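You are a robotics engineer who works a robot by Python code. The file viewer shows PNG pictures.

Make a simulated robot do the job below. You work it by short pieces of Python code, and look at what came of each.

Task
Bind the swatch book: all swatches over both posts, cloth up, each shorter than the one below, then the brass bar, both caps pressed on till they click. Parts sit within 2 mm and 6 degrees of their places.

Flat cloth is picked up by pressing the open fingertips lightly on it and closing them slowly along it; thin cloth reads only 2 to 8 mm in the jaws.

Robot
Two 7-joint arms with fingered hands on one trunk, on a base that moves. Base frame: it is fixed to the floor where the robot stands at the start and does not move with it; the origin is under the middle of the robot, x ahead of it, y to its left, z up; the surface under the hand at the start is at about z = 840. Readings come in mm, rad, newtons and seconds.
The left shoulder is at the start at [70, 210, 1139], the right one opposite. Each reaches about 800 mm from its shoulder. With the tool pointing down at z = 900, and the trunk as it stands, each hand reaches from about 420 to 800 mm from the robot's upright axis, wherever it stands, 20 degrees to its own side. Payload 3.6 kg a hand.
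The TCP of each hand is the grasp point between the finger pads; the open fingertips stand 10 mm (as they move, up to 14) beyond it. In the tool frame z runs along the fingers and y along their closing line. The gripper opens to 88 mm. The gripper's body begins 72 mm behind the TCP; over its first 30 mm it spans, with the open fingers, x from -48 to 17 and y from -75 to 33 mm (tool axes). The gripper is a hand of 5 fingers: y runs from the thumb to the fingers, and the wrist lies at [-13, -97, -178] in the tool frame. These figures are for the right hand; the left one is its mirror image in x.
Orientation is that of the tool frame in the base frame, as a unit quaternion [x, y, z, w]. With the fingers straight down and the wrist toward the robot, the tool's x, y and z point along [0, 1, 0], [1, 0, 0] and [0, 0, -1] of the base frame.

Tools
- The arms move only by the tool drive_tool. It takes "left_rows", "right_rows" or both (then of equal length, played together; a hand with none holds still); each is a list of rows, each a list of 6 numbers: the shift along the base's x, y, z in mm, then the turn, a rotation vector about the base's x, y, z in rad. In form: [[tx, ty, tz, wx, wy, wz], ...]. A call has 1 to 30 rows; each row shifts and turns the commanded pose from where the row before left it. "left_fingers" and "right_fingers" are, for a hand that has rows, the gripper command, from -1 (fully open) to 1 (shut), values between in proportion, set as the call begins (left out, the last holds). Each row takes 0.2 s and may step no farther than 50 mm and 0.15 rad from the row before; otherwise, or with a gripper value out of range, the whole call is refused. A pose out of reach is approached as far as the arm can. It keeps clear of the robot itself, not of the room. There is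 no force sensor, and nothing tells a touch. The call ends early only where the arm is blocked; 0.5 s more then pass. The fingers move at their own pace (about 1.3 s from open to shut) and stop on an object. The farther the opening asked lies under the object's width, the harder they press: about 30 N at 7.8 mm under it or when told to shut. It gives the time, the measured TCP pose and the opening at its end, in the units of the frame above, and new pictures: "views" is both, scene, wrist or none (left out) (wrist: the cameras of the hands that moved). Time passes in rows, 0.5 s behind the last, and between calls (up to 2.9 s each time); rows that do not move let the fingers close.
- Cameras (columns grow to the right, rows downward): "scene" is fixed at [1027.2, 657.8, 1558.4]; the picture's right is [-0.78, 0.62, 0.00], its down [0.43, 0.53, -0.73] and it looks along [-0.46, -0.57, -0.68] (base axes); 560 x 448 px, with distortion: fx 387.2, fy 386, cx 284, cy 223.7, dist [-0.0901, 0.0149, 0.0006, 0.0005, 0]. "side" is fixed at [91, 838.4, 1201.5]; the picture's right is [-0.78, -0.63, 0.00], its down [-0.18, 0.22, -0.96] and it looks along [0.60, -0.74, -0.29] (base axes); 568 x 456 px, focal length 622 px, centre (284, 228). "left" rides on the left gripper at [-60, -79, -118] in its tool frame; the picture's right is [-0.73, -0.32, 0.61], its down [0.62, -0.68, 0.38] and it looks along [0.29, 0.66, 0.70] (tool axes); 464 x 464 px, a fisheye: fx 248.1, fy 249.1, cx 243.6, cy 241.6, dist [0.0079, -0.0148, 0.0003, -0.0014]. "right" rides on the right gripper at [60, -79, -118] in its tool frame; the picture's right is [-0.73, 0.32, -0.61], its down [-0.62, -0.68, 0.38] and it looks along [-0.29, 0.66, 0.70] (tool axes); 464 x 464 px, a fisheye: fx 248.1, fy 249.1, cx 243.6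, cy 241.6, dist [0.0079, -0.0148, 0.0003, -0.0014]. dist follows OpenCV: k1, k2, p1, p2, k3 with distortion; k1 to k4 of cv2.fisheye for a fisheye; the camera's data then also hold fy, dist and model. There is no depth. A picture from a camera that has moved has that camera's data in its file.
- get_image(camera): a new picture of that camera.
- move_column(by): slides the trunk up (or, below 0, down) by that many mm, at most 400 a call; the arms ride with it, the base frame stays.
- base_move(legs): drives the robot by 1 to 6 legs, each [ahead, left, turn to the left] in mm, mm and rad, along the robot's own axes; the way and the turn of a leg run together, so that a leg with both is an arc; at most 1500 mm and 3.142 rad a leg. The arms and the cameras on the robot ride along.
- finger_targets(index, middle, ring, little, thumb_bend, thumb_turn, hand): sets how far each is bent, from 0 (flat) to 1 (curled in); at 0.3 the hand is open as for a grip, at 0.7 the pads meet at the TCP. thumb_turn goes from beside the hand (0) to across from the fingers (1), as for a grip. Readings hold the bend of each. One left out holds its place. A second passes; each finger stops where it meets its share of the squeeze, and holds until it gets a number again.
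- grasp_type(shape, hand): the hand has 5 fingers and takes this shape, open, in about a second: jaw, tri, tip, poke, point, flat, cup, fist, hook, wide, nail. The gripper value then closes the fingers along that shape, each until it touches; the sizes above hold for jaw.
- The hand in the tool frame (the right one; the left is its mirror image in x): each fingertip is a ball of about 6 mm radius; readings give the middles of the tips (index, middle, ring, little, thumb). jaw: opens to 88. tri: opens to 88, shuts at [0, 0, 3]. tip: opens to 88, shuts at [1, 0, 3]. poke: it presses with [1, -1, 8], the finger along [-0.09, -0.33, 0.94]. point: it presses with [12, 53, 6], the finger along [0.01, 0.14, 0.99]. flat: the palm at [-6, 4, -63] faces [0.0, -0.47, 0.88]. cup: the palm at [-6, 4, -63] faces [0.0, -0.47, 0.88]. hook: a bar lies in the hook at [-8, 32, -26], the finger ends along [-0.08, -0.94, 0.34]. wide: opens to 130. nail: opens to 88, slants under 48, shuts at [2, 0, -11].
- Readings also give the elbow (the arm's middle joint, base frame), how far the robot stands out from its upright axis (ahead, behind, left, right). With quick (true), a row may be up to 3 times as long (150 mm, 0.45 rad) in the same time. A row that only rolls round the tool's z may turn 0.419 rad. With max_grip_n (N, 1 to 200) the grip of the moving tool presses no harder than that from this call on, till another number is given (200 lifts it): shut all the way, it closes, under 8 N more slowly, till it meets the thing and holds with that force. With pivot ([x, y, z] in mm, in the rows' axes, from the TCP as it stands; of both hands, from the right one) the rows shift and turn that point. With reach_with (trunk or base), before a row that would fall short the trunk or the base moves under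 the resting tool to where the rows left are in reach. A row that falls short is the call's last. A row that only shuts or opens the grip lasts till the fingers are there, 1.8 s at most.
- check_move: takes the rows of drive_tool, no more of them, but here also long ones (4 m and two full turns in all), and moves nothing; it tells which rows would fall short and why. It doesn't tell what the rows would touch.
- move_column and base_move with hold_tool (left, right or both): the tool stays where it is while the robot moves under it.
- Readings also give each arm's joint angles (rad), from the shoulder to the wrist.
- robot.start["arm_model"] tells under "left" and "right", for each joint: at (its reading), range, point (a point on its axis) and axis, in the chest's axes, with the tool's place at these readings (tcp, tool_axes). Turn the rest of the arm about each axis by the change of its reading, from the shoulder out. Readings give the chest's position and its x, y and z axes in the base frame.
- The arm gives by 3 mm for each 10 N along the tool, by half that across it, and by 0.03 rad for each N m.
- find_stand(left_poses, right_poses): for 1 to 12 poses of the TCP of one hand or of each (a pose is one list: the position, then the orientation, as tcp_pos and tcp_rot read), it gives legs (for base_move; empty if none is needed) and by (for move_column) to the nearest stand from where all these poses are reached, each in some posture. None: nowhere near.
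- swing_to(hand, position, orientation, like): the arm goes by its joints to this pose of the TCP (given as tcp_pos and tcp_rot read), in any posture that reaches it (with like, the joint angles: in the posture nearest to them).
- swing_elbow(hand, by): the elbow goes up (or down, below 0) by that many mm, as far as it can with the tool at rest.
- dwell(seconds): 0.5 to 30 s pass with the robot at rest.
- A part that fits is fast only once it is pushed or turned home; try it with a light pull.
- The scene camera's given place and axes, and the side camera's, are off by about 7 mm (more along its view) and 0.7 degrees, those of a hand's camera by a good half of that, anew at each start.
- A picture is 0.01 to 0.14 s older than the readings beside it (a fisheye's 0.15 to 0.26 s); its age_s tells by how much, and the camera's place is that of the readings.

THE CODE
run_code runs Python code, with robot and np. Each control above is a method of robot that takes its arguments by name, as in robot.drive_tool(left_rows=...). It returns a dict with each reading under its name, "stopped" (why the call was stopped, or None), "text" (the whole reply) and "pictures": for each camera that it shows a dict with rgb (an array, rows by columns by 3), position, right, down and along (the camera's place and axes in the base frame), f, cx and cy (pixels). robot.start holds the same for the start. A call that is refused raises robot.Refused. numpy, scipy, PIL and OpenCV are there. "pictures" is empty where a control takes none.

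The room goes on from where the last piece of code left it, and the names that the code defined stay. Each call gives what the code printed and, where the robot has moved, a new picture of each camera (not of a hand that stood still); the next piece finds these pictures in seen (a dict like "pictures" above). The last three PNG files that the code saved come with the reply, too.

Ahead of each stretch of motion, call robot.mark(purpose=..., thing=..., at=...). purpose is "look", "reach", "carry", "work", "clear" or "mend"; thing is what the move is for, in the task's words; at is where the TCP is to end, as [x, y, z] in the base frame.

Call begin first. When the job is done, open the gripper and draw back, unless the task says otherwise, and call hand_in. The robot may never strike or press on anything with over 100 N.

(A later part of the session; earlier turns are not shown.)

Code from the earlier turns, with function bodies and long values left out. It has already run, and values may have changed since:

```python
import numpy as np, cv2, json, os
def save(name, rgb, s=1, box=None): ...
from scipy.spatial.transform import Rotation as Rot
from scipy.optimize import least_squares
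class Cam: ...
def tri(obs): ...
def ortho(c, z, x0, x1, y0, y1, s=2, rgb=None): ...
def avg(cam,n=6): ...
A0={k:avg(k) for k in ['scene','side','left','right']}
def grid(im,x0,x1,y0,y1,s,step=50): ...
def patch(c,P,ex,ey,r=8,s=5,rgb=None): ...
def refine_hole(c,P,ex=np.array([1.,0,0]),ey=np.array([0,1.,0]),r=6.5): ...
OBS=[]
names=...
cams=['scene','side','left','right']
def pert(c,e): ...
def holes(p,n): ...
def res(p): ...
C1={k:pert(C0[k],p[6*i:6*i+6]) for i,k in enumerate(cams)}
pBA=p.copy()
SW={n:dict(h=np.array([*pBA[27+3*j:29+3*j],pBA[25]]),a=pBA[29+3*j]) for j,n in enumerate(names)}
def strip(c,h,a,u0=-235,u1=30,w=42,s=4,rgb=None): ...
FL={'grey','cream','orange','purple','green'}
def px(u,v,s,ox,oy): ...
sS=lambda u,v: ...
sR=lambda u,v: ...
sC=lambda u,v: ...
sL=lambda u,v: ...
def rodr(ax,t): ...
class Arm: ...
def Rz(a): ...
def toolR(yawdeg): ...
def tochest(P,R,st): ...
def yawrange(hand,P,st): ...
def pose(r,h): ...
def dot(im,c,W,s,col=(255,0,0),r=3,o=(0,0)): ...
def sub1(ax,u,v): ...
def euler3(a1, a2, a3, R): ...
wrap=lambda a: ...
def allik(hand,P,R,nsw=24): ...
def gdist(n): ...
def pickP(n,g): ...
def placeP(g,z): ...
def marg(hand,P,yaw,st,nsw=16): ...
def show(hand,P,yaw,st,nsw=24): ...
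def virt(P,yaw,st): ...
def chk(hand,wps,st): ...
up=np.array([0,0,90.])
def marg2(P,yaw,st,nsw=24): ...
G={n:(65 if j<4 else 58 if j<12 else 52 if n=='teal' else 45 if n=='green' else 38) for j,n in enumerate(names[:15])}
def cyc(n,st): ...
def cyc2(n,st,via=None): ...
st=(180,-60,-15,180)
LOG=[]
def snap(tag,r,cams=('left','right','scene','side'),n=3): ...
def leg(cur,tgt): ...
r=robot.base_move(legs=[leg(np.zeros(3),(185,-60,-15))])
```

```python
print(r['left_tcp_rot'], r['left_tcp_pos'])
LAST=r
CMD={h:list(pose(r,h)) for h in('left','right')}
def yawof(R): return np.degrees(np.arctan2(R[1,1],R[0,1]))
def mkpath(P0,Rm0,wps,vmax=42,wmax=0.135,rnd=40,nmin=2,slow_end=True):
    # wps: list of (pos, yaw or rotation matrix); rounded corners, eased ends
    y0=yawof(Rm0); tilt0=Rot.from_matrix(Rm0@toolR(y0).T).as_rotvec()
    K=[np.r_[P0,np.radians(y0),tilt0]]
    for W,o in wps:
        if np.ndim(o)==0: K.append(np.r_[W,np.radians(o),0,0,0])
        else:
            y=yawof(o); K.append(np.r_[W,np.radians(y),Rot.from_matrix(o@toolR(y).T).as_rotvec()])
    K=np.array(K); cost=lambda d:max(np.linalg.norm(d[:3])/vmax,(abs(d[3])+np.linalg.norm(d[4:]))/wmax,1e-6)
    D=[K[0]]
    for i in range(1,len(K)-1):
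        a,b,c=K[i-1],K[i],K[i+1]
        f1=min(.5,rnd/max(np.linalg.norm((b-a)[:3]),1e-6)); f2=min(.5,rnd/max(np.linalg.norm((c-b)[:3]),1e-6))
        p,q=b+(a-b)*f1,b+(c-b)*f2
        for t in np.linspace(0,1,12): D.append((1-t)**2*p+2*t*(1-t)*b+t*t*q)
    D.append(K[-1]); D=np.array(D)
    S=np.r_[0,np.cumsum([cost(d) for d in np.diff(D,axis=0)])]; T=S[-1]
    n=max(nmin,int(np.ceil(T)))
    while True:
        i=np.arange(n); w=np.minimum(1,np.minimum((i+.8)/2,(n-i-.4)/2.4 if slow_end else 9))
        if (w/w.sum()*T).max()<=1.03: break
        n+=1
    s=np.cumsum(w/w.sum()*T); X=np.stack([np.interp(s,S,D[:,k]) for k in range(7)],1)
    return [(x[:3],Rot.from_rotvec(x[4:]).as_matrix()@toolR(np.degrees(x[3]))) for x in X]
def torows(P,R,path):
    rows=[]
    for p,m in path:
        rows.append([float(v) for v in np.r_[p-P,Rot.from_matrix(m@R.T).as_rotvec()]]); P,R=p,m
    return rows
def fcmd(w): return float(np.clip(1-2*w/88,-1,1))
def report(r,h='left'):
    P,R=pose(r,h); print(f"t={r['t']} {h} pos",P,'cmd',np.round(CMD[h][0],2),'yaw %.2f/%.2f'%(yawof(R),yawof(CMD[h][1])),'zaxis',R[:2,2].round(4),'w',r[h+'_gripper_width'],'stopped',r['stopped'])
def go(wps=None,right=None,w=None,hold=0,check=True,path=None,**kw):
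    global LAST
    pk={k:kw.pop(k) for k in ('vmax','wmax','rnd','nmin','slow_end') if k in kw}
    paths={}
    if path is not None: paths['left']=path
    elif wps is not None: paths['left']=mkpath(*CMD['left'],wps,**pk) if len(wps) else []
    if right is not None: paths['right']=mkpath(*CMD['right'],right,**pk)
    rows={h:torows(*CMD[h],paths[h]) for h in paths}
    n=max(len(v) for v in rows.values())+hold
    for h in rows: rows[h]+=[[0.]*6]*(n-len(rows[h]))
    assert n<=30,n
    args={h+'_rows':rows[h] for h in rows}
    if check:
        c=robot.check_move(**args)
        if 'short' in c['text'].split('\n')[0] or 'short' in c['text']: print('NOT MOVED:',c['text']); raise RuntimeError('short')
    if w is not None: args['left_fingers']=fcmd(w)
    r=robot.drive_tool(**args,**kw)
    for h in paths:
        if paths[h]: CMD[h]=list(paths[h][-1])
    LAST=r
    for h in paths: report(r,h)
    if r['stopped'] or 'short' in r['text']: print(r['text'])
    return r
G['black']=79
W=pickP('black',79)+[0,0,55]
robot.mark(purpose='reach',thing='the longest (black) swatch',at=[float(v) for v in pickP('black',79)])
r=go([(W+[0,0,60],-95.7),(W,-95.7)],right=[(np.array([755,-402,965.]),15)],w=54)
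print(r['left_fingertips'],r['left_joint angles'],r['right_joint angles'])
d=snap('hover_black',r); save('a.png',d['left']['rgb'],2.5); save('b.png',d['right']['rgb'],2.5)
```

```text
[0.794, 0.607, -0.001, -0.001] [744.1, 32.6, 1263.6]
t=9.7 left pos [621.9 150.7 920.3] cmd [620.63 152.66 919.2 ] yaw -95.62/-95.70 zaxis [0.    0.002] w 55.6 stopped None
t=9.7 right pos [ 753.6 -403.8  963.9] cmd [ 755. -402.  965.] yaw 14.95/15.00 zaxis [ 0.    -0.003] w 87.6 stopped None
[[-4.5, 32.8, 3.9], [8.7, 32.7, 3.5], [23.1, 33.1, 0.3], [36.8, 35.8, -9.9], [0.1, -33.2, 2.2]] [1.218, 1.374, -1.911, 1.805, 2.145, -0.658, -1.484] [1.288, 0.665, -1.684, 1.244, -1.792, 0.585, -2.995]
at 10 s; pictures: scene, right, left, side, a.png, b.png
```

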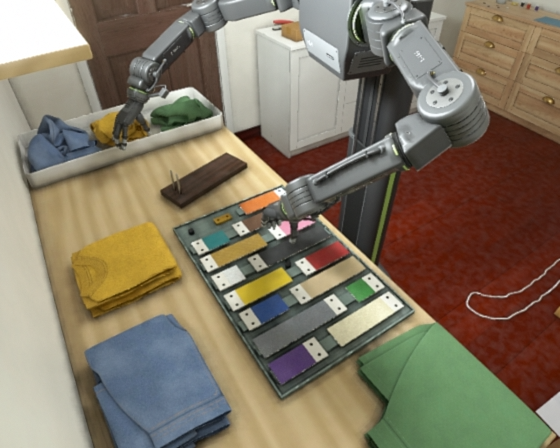

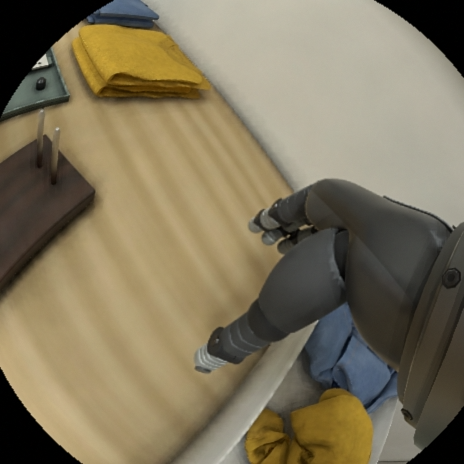

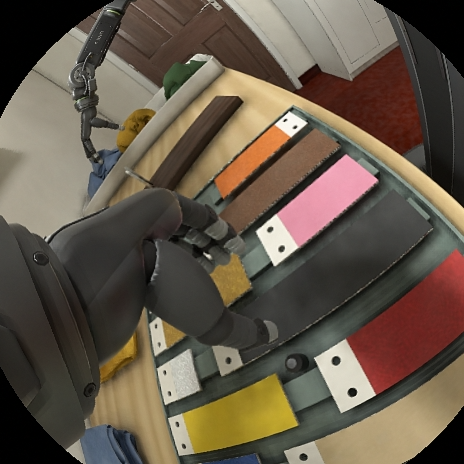

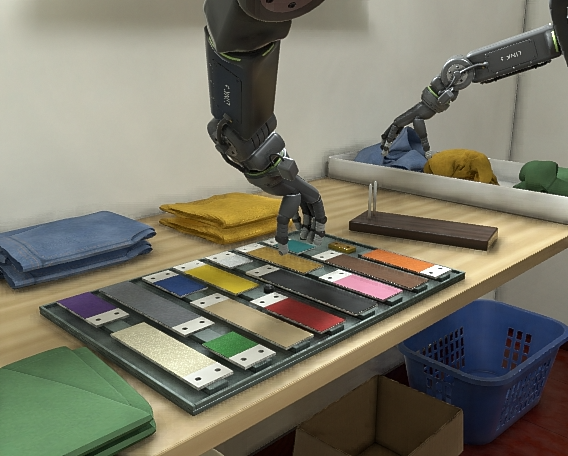

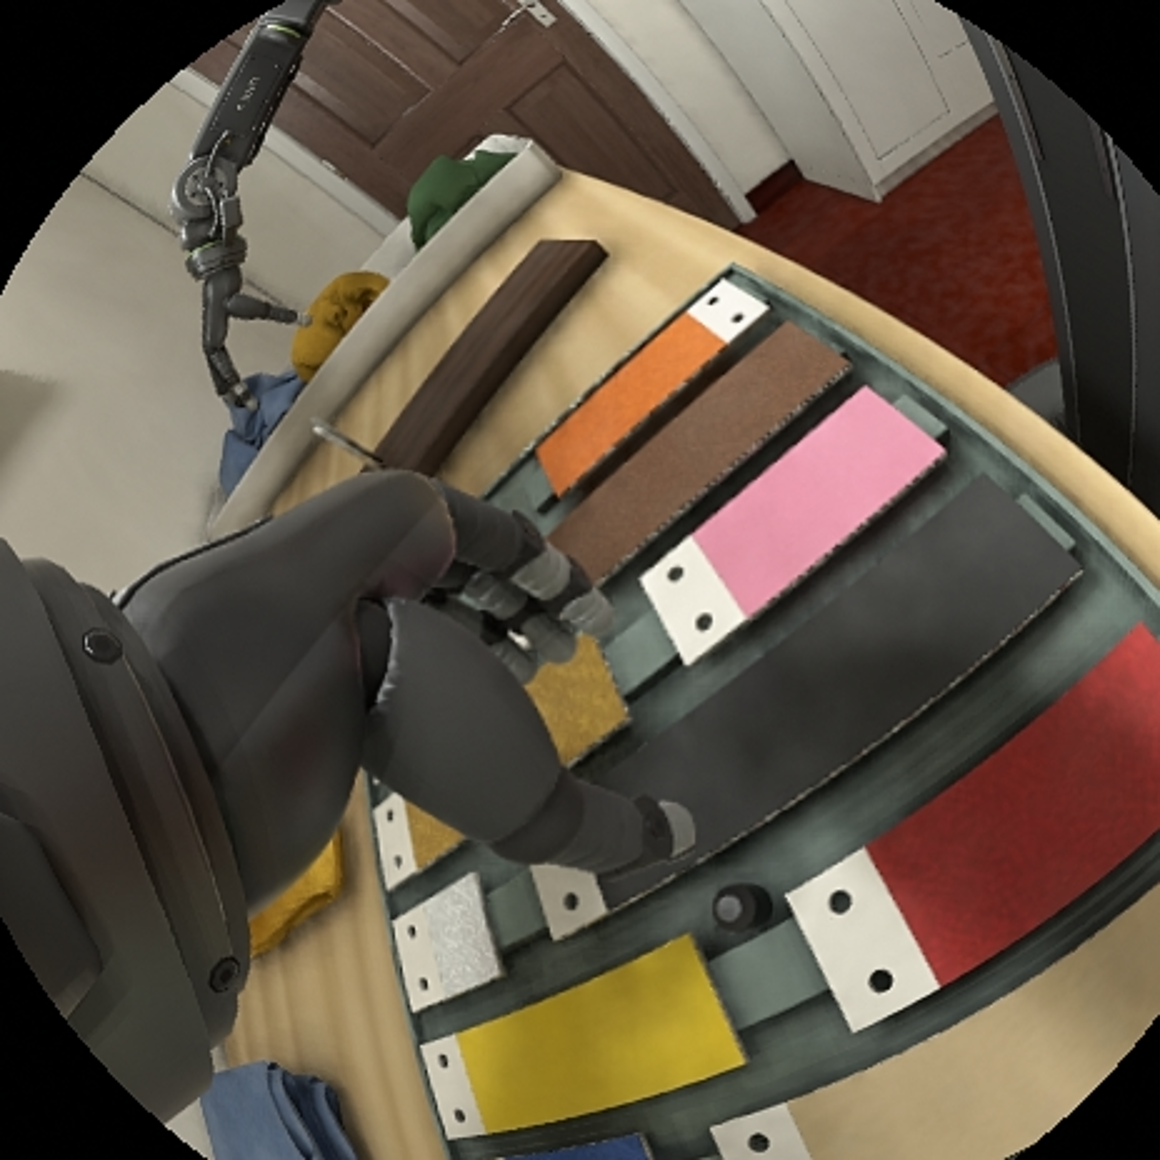

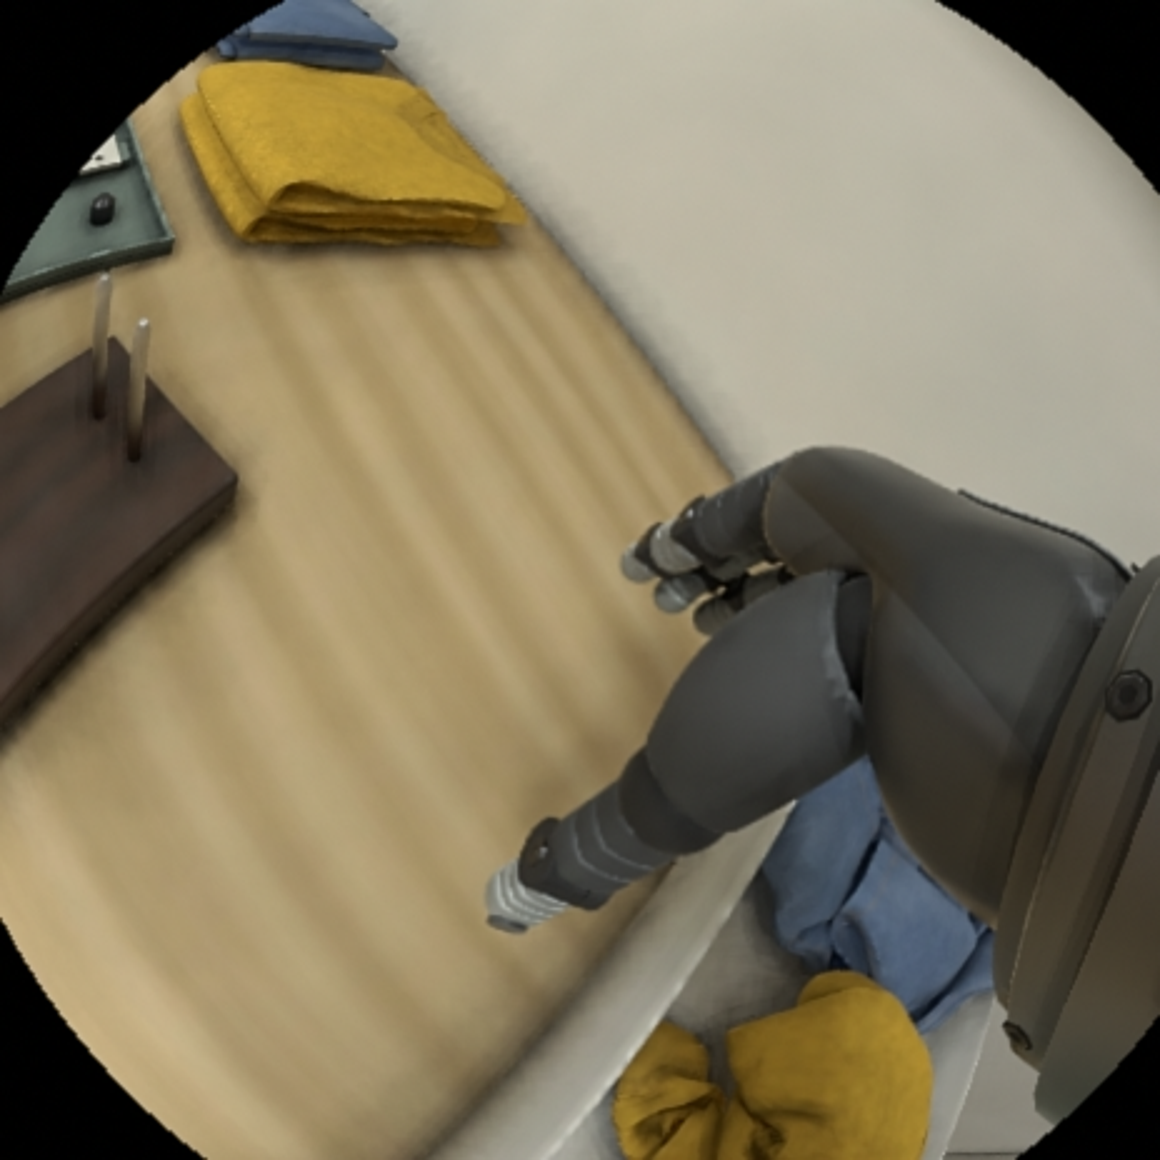

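```python
EC={k:pBA[6*i:6*i+6].copy() for i,k in enumerate(cams)}
def hole_pts(n,S=None,sp=26.9):
    S=S or SW[n]; a=S['a'] if n not in FL else S['a']-np.pi
    l=np.array([-np.sin(a),np.cos(a),0])*sp/2; return [S['h']+l,S['h']-l]
SW['bar']['h'][2]=pBA[26]
def find_hole(c,P,r=6.5,ex=np.array([1.,0,0]),ey=np.array([0,1.,0]),search=0):
    uv=c.proj(P)
    if not(4<uv[0]<c.rgb.shape[1]-5 and 4<uv[1]<c.rgb.shape[0]-5): return None
    if search:
        im,A,B=patch(c,P,ex,ey,search+7,3); g=im.mean(2)
        sc=cv2.GaussianBlur(g,(0,0),3*4.5)-cv2.GaussianBlur(g,(0,0),3*1.6); sc[np.hypot(A,B)>search]=-1e9
        i=np.unravel_index(sc.argmax(),sc.shape); P=P+A[i]*ex+B[i]*ey
    Q,ct=refine_hole(c,P,ex,ey,r)
    im,A,B=patch(c,Q,ex,ey,r+1); g=im.mean(2); R=np.hypot(A,B); ring=g[(R>r-1)&(R<r+.5)]
    if not np.isfinite(Q).all() or ct<25 or ring.std()>0.2*ct or np.median(ring)<90: return None
    return Q
OB2=[(0,k,n,i,uv) for k,n,i,uv in OBS]
for li in range(1,len(LOG)):
    for k in ('left','right'):
        c=pert(Cam(LOG[li][2][k]),EC[k]); got=[]
        for n in names[:15]:
            for i,P in enumerate(hole_pts(n)):
                Q=find_hole(c,P,search=6)
                if Q is not None: OB2.append((li,k,n,i,c.proj(Q))); got.append((n,i,(Q-P)[:2].round(1).tolist()))
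        print(LOG[li][0],k,got)
def BA(OB,p0,extra=None):
    keys=sorted({(li,k) for li,k,*_ in OB if k in('left','right')}); base={(li,k):Cam(LOG[li][2][k]) for li,k,*_ in OB}
    x0=np.r_[p0,np.zeros(6*len(keys))]; n0=len(p0)
    grp={}
    for li,k,n,i,uv in OB: grp.setdefault((li,k),[]).append((n,i,uv))
    def camof(x,li,k):
        c=base[(li,k)].copy()
        if (li,k) in keys:
            e=x[n0+6*keys.index((li,k)):][:6]; T=pose(LOG[li][1],k)[0]; M=Rot.from_rotvec(e[3:]).as_matrix()
            c.pos=T+M@(c.pos-T)+e[:3]; c.R=c.R@M.T
        j=cams.index(k); return pert(c,x[6*j:6*j+6])
    def f(x):
        r=[]
        for key,o in grp.items():
            r.append(((camof(x,*key).proj(np.array([holes(x,n)[i] for n,i,_ in o]))-np.array([u for *_,u in o]))/0.12).ravel())
        for i,k in enumerate(cams):
            ff=1 if i<2 else 0.55
            r.append(x[6*i:6*i+3]/(np.array([4,4,6])*ff)); r.append(x[6*i+3:6*i+6]/(0.008*ff))
        r.append((x[n0:].reshape(-1,6)/np.array([.5,.5,.5,.0015,.0015,.0015])).ravel())
        if extra: r.append(extra(x,camof))
        return np.concatenate(r)
    s=least_squares(f,x0,loss='soft_l1',x_scale='jac'); x=s.x; sg=np.sqrt(np.diag(np.linalg.inv(s.jac.T@s.jac)))
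    print('rms px',np.sqrt(np.mean(f(x)[:2*len(OB)]**2))*.12,len(OB))
    for i,k in enumerate(cams): print(k,x[6*i:6*i+3],np.degrees(x[6*i+3:6*i+6]),'+-',sg[6*i:6*i+3])
    for j,key in enumerate(keys): print(key,x[n0+6*j:][:3],x[n0+6*j+3:][:3]*1000)
    print('spacing,z,zbar',x[24:27],sg[24:27])
    return x,sg,camof
x,sg,camof=BA(OB2,pBA)
for j,n in enumerate(names): print(n,x[27+3*j:29+3*j],np.degrees(x[29+3*j]).round(2),sg[27+3*j:30+3*j])
c=camof(x,3,'left'); P,R=pose(LOG[3][1],'left')
im=cv2.resize(c.rgb[200:380,160:320],None,fx=6,fy=6,interpolation=cv2.INTER_CUBIC)
im=np.clip(255*(im/255.)**0.7,0,255).astype(np.uint8)
for t in LOG[3][1]['left_fingertips']:
    W=P+R@np.array(t); dot(im,c,W,6,(255,0,0),int(6*6*248/np.linalg.norm(W-c.pos)),(160,200))
save('a.png',im)
c=camof(x,0,'side'); im=cv2.resize(LOG[3][2]['side']['rgb'][180:280,250:350],None,fx=10,fy=10,interpolation=cv2.INTER_CUBIC)
for t in LOG[3][1]['left_fingertips']:
    W=P+R@np.array(t); dot(im,c,W,10,(255,0,0),int(10*6*622/np.linalg.norm(W-c.pos)),(250,180))
save('b.png',im)
```

```text
col left [('black', 0, [0.9, 0.6]), ('black', 1, [0.4, 0.2]), ('grey', 0, [0.7, 1.0]), ('grey', 1, [0.6, 0.8]), ('brown', 0, [0.4, -0.1]), ('brown', 1, [0.2, -0.2]), ('tan', 0, [1.1, 0.6]), ('tan', 1, [0.4, 0.5]), ('cream', 1, [-0.3, 1.4]), ('mustard', 0, [1.0, -0.6]), ('mustard', 1, [1.2, -0.5]), ('yellow', 0, [1.6, 1.4]), ('yellow', 1, [1.3, 0.5]), ('red', 0, [0.4, 0.4]), ('red', 1, [0.7, 0.6]), ('pink', 0, [0.3, -0.2]), ('pink', 1, [0.5, -0.2]), ('purple', 0, [0.8, 1.3]), ('purple', 1, [0.9, 1.6]), ('blue', 0, [1.9, 1.0]), ('blue', 1, [1.6, 1.0]), ('teal', 0, [1.4, -0.2]), ('teal', 1, [1.6, -0.1]), ('green', 0, [-0.2, 0.7]), ('green', 1, [-0.1, 0.8]), ('white', 0, [1.3, 0.3]), ('white', 1, [1.2, 0.3])]
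col right [('black', 0, [2.2, 1.4]), ('black', 1, [1.8, 1.3]), ('brown', 0, [1.5, 0.5]), ('brown', 1, [1.6, 0.4]), ('tan', 0, [1.7, 1.8]), ('tan', 1, [2.1, 1.8]), ('mustard', 0, [2.5, 0.5]), ('mustard', 1, [2.5, 0.2]), ('yellow', 0, [2.5, 1.7]), ('yellow', 1, [2.7, 1.9]), ('orange', 0, [0.5, 0.8]), ('orange', 1, [0.4, 0.3]), ('red', 1, [2.0, 1.9]), ('pink', 0, [1.3, 0.9]), ('pink', 1, [1.3, 1.0]), ('purple', 1, [2.7, 2.2]), ('blue', 0, [2.9, 2.2]), ('blue', 1, [3.2, 1.9]), ('teal', 0, [2.7, 0.7]), ('teal', 1, [2.7, 0.7]), ('white', 0, [2.8, 1.0]), ('white', 1, [3.5, 0.7])]
base left [('black', 0, [2.9, 0.2]), ('black', 1, [2.9, 0.0]), ('grey', 1, [1.7, 0.9]), ('brown', 0, [3.0, -0.7]), ('brown', 1, [2.9, -1.3]), ('tan', 0, [2.2, 1.0]), ('tan', 1, [2.2, 0.7]), ('mustard', 0, [4.1, -0.1]), ('mustard', 1, [4.2, -0.8]), ('yellow', 0, [3.7, 1.2]), ('yellow', 1, [4.1, 0.5]), ('red', 0, [2.3, 0.3]), ('red', 1, [1.8, 0.2]), ('pink', 0, [2.3, -0.4]), ('pink', 1, [2.2, -1.0]), ('purple', 0, [2.3, 2.1]), ('purple', 1, [2.6, 1.8]), ('blue', 0, [3.6, 1.4]), ('blue', 1, [3.7, 1.5]), ('teal', 0, [4.2, -0.6]), ('teal', 1, [4.5, -0.6]), ('white', 0, [3.8, -0.2]), ('white', 1, [3.7, -0.6])]
base right []
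hover_black left [('black', 0, [0.8, -1.4]), ('mustard', 0, [0.2, -1.5]), ('mustard', 1, [0.8, -1.2]), ('yellow', 0, [0.0, -1.3]), ('yellow', 1, [-0.1, -1.3]), ('orange', 0, [2.9, -1.0]), ('orange', 1, [2.9, -1.1]), ('red', 0, [1.0, -1.8]), ('red', 1, [1.1, -1.6]), ('pink', 0, [1.4, -1.6]), ('pink', 1, [1.5, -1.3]), ('white', 0, [-0.1, -1.6]), ('white', 1, [0.1, -1.4])]
hover_black right []
rms px 0.08949112664905125 178
scene [ -0.498   2.876 -11.796] [ 0.192 -0.059 -0.028] +- [1.804 2.022 2.24 ]
side [ 2.139 -2.39   1.184] [-0.106  0.329  0.152] +- [1.94  2.311 1.839]
left [ 1.149  0.235 -3.465] [ 0.35  -0.108  0.166] +- [1.444 0.998 1.686]
right [2.259 3.921 3.786] [ 0.263  0.15  -0.063] +- [1.637 1.265 1.831]
(0, 'left') [-0.335  0.101  0.507] [ 0.133 -0.537  1.354]
(0, 'right') [-0.115 -0.129  0.358] [ 0.264 -0.449 -0.787]
(1, 'left') [0.337 0.249 0.069] [-0.466  0.065  0.69 ]
(1, 'right') [ 0.111 -0.013 -0.416] [0.006 0.948 0.636]
(2, 'left') [-0.001 -0.471 -1.771] [ 0.084  0.445 -1.31 ]
(3, 'left') [-0.023  0.163  0.059] [ 0.281 -0.239 -0.287]
spacing,z,zbar [ 27.148 857.419 855.225] [0.068 2.361 2.376]
black [700.548 143.299] -5.99 [0.57  0.587 0.006]
grey [638.305 348.832] -5.38 [0.67  0.659 0.008]
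brown [665.383  19.02 ] -5.71 [0.6   0.61  0.007]
tan [679.745 279.354] -5.69 [0.618 0.626 0.007]
cream [535.667 422.377] -5.66 [0.759 0.726 0.007]
mustard [793.215  71.926] -5.19 [0.705 0.725 0.008]
yellow [806.027 201.689] -5.66 [0.718 0.738 0.007]
orange [489.715 -29.599] -6.1 [0.629 0.642 0.006]
red [617.786 224.735] -5.43 [0.525 0.542 0.005]
pink [598.948  89.042] -5.51 [0.507 0.528 0.005]
purple [745.077 402.196] -5.28 [0.826 0.817 0.009]
blue [806.161 262.369] -5.76 [0.751 0.779 0.008]
teal [783.127  10.268] -5.47 [0.733 0.746 0.008]
green [527.362 359.674] -5.53 [0.666 0.65  0.008]
white [799.359 136.711] -5.44 [0.699 0.722 0.008]
bar [680.091 -47.804] -95.41 [0.699 0.699 0.01 ]
at 10 s; pictures: a.png, b.png
```

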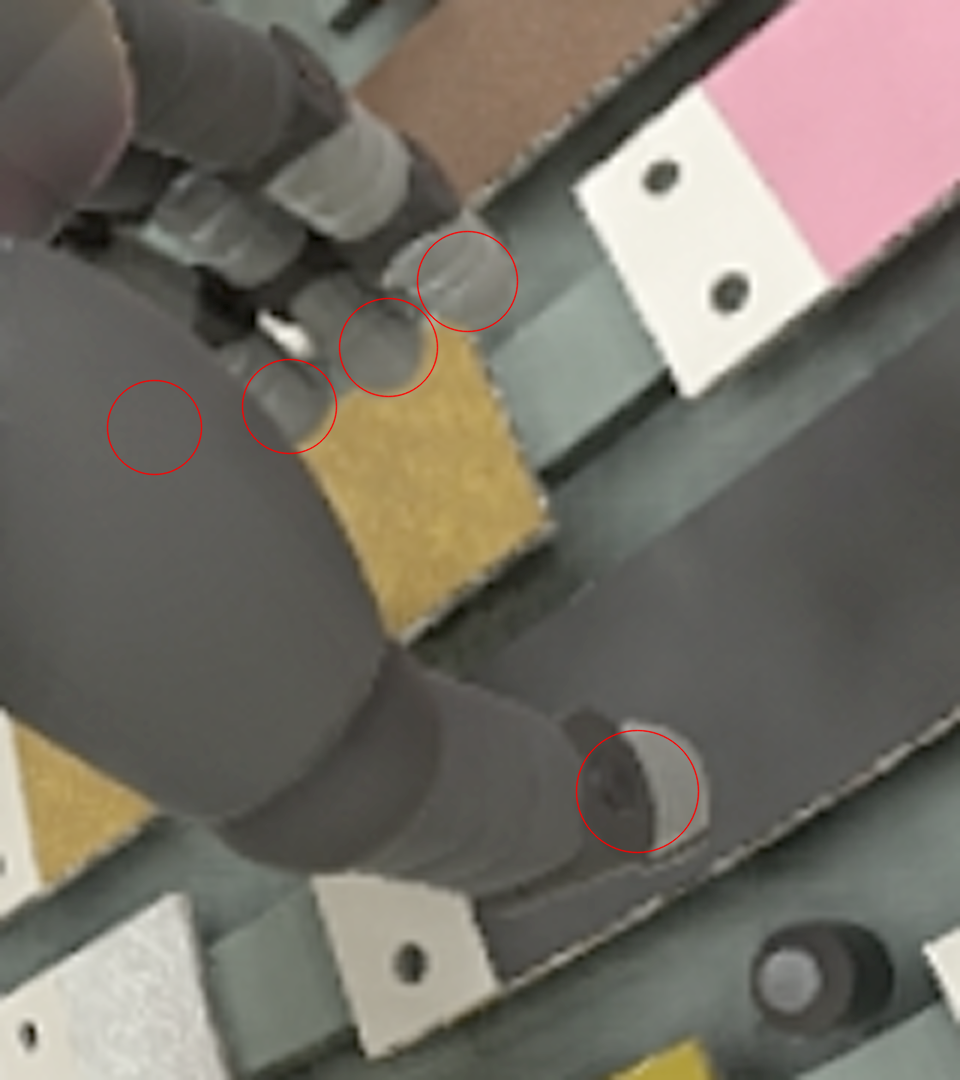

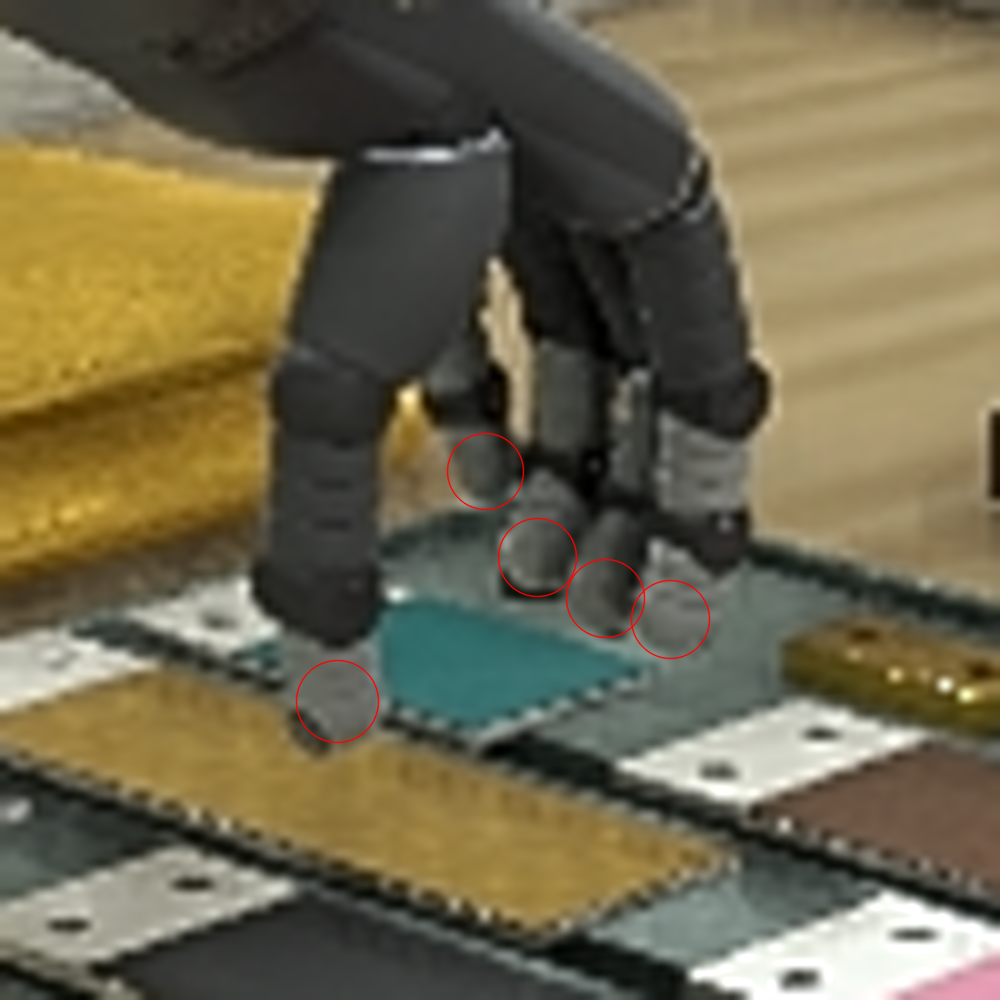

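```python
def adopt(x):
    global pBA,SP
    pBA=x[:75].copy(); SP=x[24]
    for i,k in enumerate(cams): EC[k]=x[6*i:6*i+6].copy()
    for j,n in enumerate(names):
        SW[n]['h']=np.array([*x[27+3*j:29+3*j],x[25] if n!='bar' else x[26]]); SW[n]['a']=x[29+3*j]+(np.pi if n in FL else 0)
adopt(x)
cL=camof(x,3,'left'); cS=camof(x,0,'side'); P,R=pose(LOG[3][1],'left')
for nm,(a,b) in dict(idxDIP=((425,205),(700,535)),idxPIP=((305,95),(715,395)),thIP=((590,790),(318,590)),idxpadtop=((425,255),(675,555))).items():
    o=[(cL,px(*a,6,160,200)),(cS,px(*b,10,250,180))]; W=tri(o); print(nm,R.T@(W-P),[(c.proj(W)-u).round(1) for c,u in o])
ims=[]
for n in ['red','black','pink']:
    im,us,vs=strip(cL,SW[n]['h'],SW[n]['a'],u0=-215,u1=35,w=48,s=4.5); im=np.clip(255*(im/255.)**0.7,0,255).astype(np.uint8).copy()
    for v in (-24.5,24.5): 
        for u in range(-200,30,20): cv2.circle(im,(int((48-v)*4.5),int((35-u)*4.5)),1,(255,0,0),-1)
    ims.append(im)
save('a.png',np.concatenate(ims,1))
for n,u0,u1 in [('red',-10,10),('pink',-10,10),('red',-60,-20),('pink',-80,-20),('black',-150,-90)]:
    im,us,vs=strip(cL,SW[n]['h'],SW[n]['a'],u0=u0,u1=u1,w=40,s=4); pr=im.astype(float).mean(0).mean(1)
    print(n,u0,'left',[(float(v),int(g)) for v,g in zip(vs,pr) if 22<v<31][::2]); print('   right',[(float(v),int(g)) for v,g in zip(vs,pr) if -27<v<-22][::2])
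im=cv2.resize(cL.rgb[140:250,340:450],None,fx=10,fy=10,interpolation=cv2.INTER_CUBIC); save('b.png',np.clip(255*(im/255.)**0.7,0,255))
im=cv2.resize(cL.rgb[330:430,265:385],None,fx=10,fy=10,interpolation=cv2.INTER_CUBIC); save('c.png',np.clip(255*(im/255.)**0.7,0,255))
```

```text
idxDIP [-10.279  32.444 -10.589] [array([-0. , -0.3]), array([-0.1,  0.1])]
idxPIP [-13.387  32.065 -33.064] [array([0.1, 0.2]), array([ 0.1, -0.1])]
thIP [ -4.448 -39.417 -16.638] [array([-1.1,  2.8]), array([1.1, 0.1])]
idxpadtop [-6.162 30.922 -6.713] [array([-0., -1.]), array([-0.4,  0.2])]
red -10 left [(30.875, 72), (30.375, 70), (29.875, 66), (29.375, 62), (28.875, 60), (28.375, 62), (27.875, 61), (27.375, 56), (26.875, 49), (26.375, 47), (25.875, 44), (25.375, 30), (24.875, 34), (24.375, 118), (23.875, 211), (23.375, 222), (22.875, 210), (22.375, 209)]
   right [(-22.125, 214), (-22.625, 218), (-23.125, 224), (-23.625, 203), (-24.125, 140), (-24.625, 89), (-25.125, 83), (-25.625, 91), (-26.125, 95), (-26.625, 96)]
pink -10 left [(30.875, 56), (30.375, 53), (29.875, 51), (29.375, 51), (28.875, 50), (28.375, 48), (27.875, 46), (27.375, 45), (26.875, 47), (26.375, 50), (25.875, 52), (25.375, 58), (24.875, 78), (24.375, 118), (23.875, 168), (23.375, 211), (22.875, 233), (22.375, 238)]
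   right [(-22.125, 241), (-22.625, 241), (-23.125, 231), (-23.625, 208), (-24.125, 169), (-24.625, 120), (-25.125, 74), (-25.625, 43), (-26.125, 27), (-26.625, 24)]
red -60 left [(30.875, 51), (30.375, 50), (29.875, 48), (29.375, 46), (28.875, 49), (28.375, 53), (27.875, 48), (27.375, 39), (26.875, 32), (26.375, 27), (25.875, 25), (25.375, 21), (24.875, 21), (24.375, 45), (23.875, 68), (23.375, 69), (22.875, 67), (22.375, 66)]
   right [(-22.125, 59), (-22.625, 60), (-23.125, 60), (-23.625, 53), (-24.125, 40), (-24.625, 35), (-25.125, 38), (-25.625, 41), (-26.125, 44), (-26.625, 45)]
pink -80 left [(30.875, 32), (30.375, 29), (29.875, 27), (29.375, 26), (28.875, 24), (28.375, 22), (27.875, 20), (27.375, 22), (26.875, 31), (26.375, 46), (25.875, 62), (25.375, 77), (24.875, 94), (24.375, 119), (23.875, 150), (23.375, 176), (22.875, 189), (22.375, 191)]
   right [(-22.125, 195), (-22.625, 192), (-23.125, 179), (-23.625, 153), (-24.125, 115), (-24.625, 76), (-25.125, 46), (-25.625, 29), (-26.125, 24), (-26.625, 25)]
black -150 left [(30.875, 52), (30.375, 51), (29.875, 49), (29.375, 47), (28.875, 42), (28.375, 37), (27.875, 33), (27.375, 28), (26.875, 23), (26.375, 20), (25.875, 16), (25.375, 16), (24.875, 34), (24.375, 69), (23.875, 83), (23.375, 64), (22.875, 44), (22.375, 41)]
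   right [(-22.125, 59), (-22.625, 59), (-23.125, 58), (-23.625, 59), (-24.125, 61), (-24.625, 67), (-25.125, 72), (-25.625, 76), (-26.125, 76), (-26.625, 75)]
at 10 s; pictures: a.png, b.png, c.png
```

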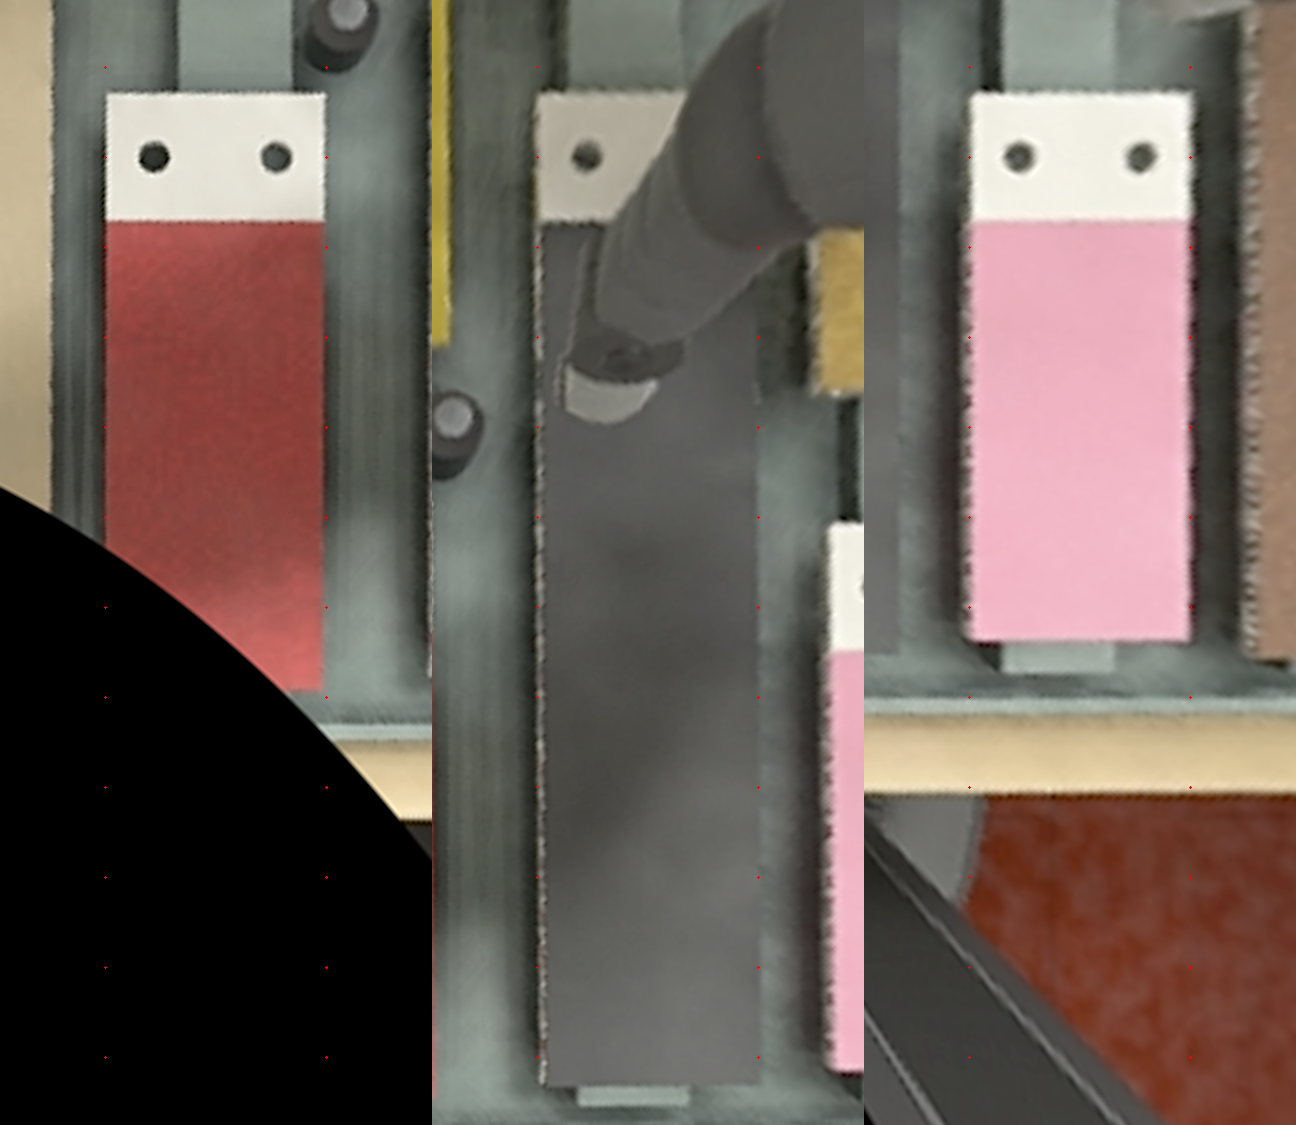

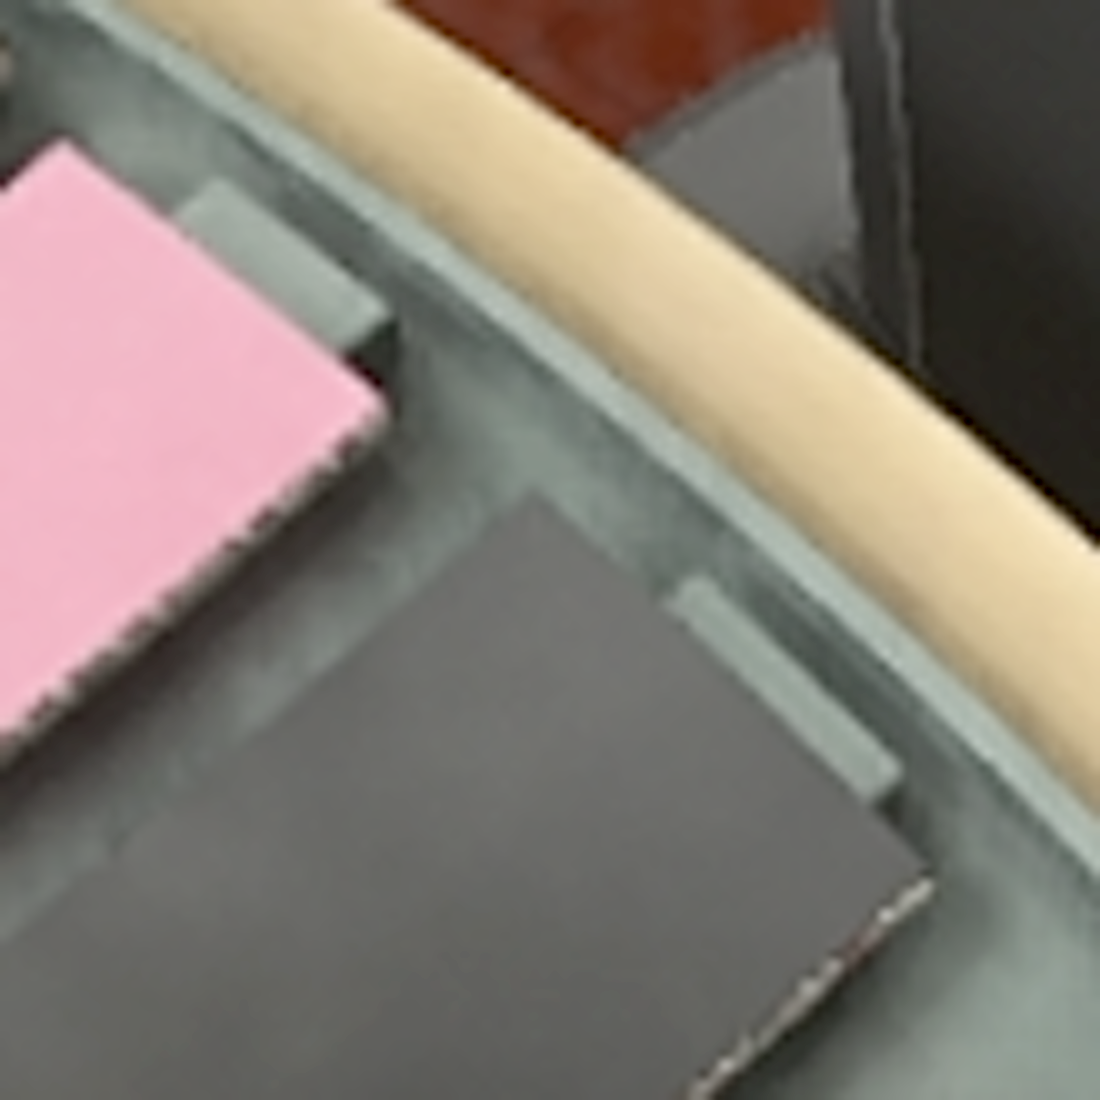

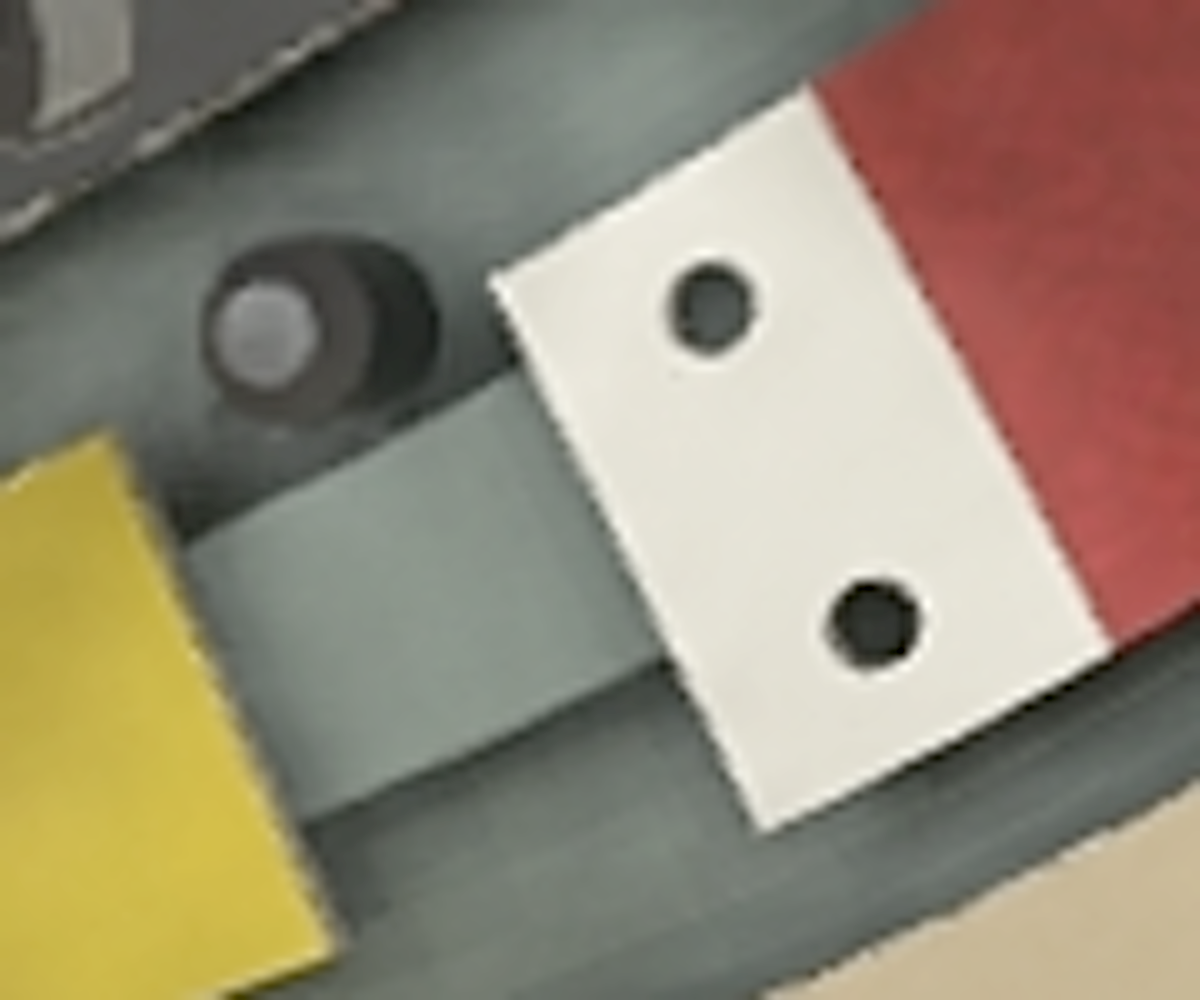

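```python
def axes(a): return np.array([np.cos(a),np.sin(a),0]),np.array([-np.sin(a),np.cos(a),0])
def gripP(n,g,dv=0,z=857.7):
    ex,ey=axes(SW[n]['a']); W=SW[n]['h']-g*ex+dv*ey; W[2]=z; return W
def truepose(li,h='left'): return pose(LOG[li][1],h)
Pn,Rn=pose(LAST,'left'); OFF=Pn-CMD['left'][0]; print('off',OFF)
W=gripP('black',79,1.0); print(W)
r=go([(W-OFF+[0,0,22],np.degrees(SW['black']['a'])-90),(W-OFF,np.degrees(SW['black']['a'])-90)],vmax=22,rnd=10)
d=snap('at_black',r); save('a.png',np.clip(255*(d['left']['rgb']/255.)**0.7,0,255),5,(150,190,370,400))
save('b.png',d['side']['rgb'],10,(250,235,350,320))
```

```text
off [ 1.269 -1.959  1.1  ]
[622.083 152.533 857.7  ]
t=11.2 left pos [624.1 152.1 856.9] cmd [620.81 154.49 856.6 ] yaw -96.19/-95.99 zaxis [-0.004  0.   ] w 55.6 stopped None
at 11 s; pictures: scene, left, side, a.png, b.png
```

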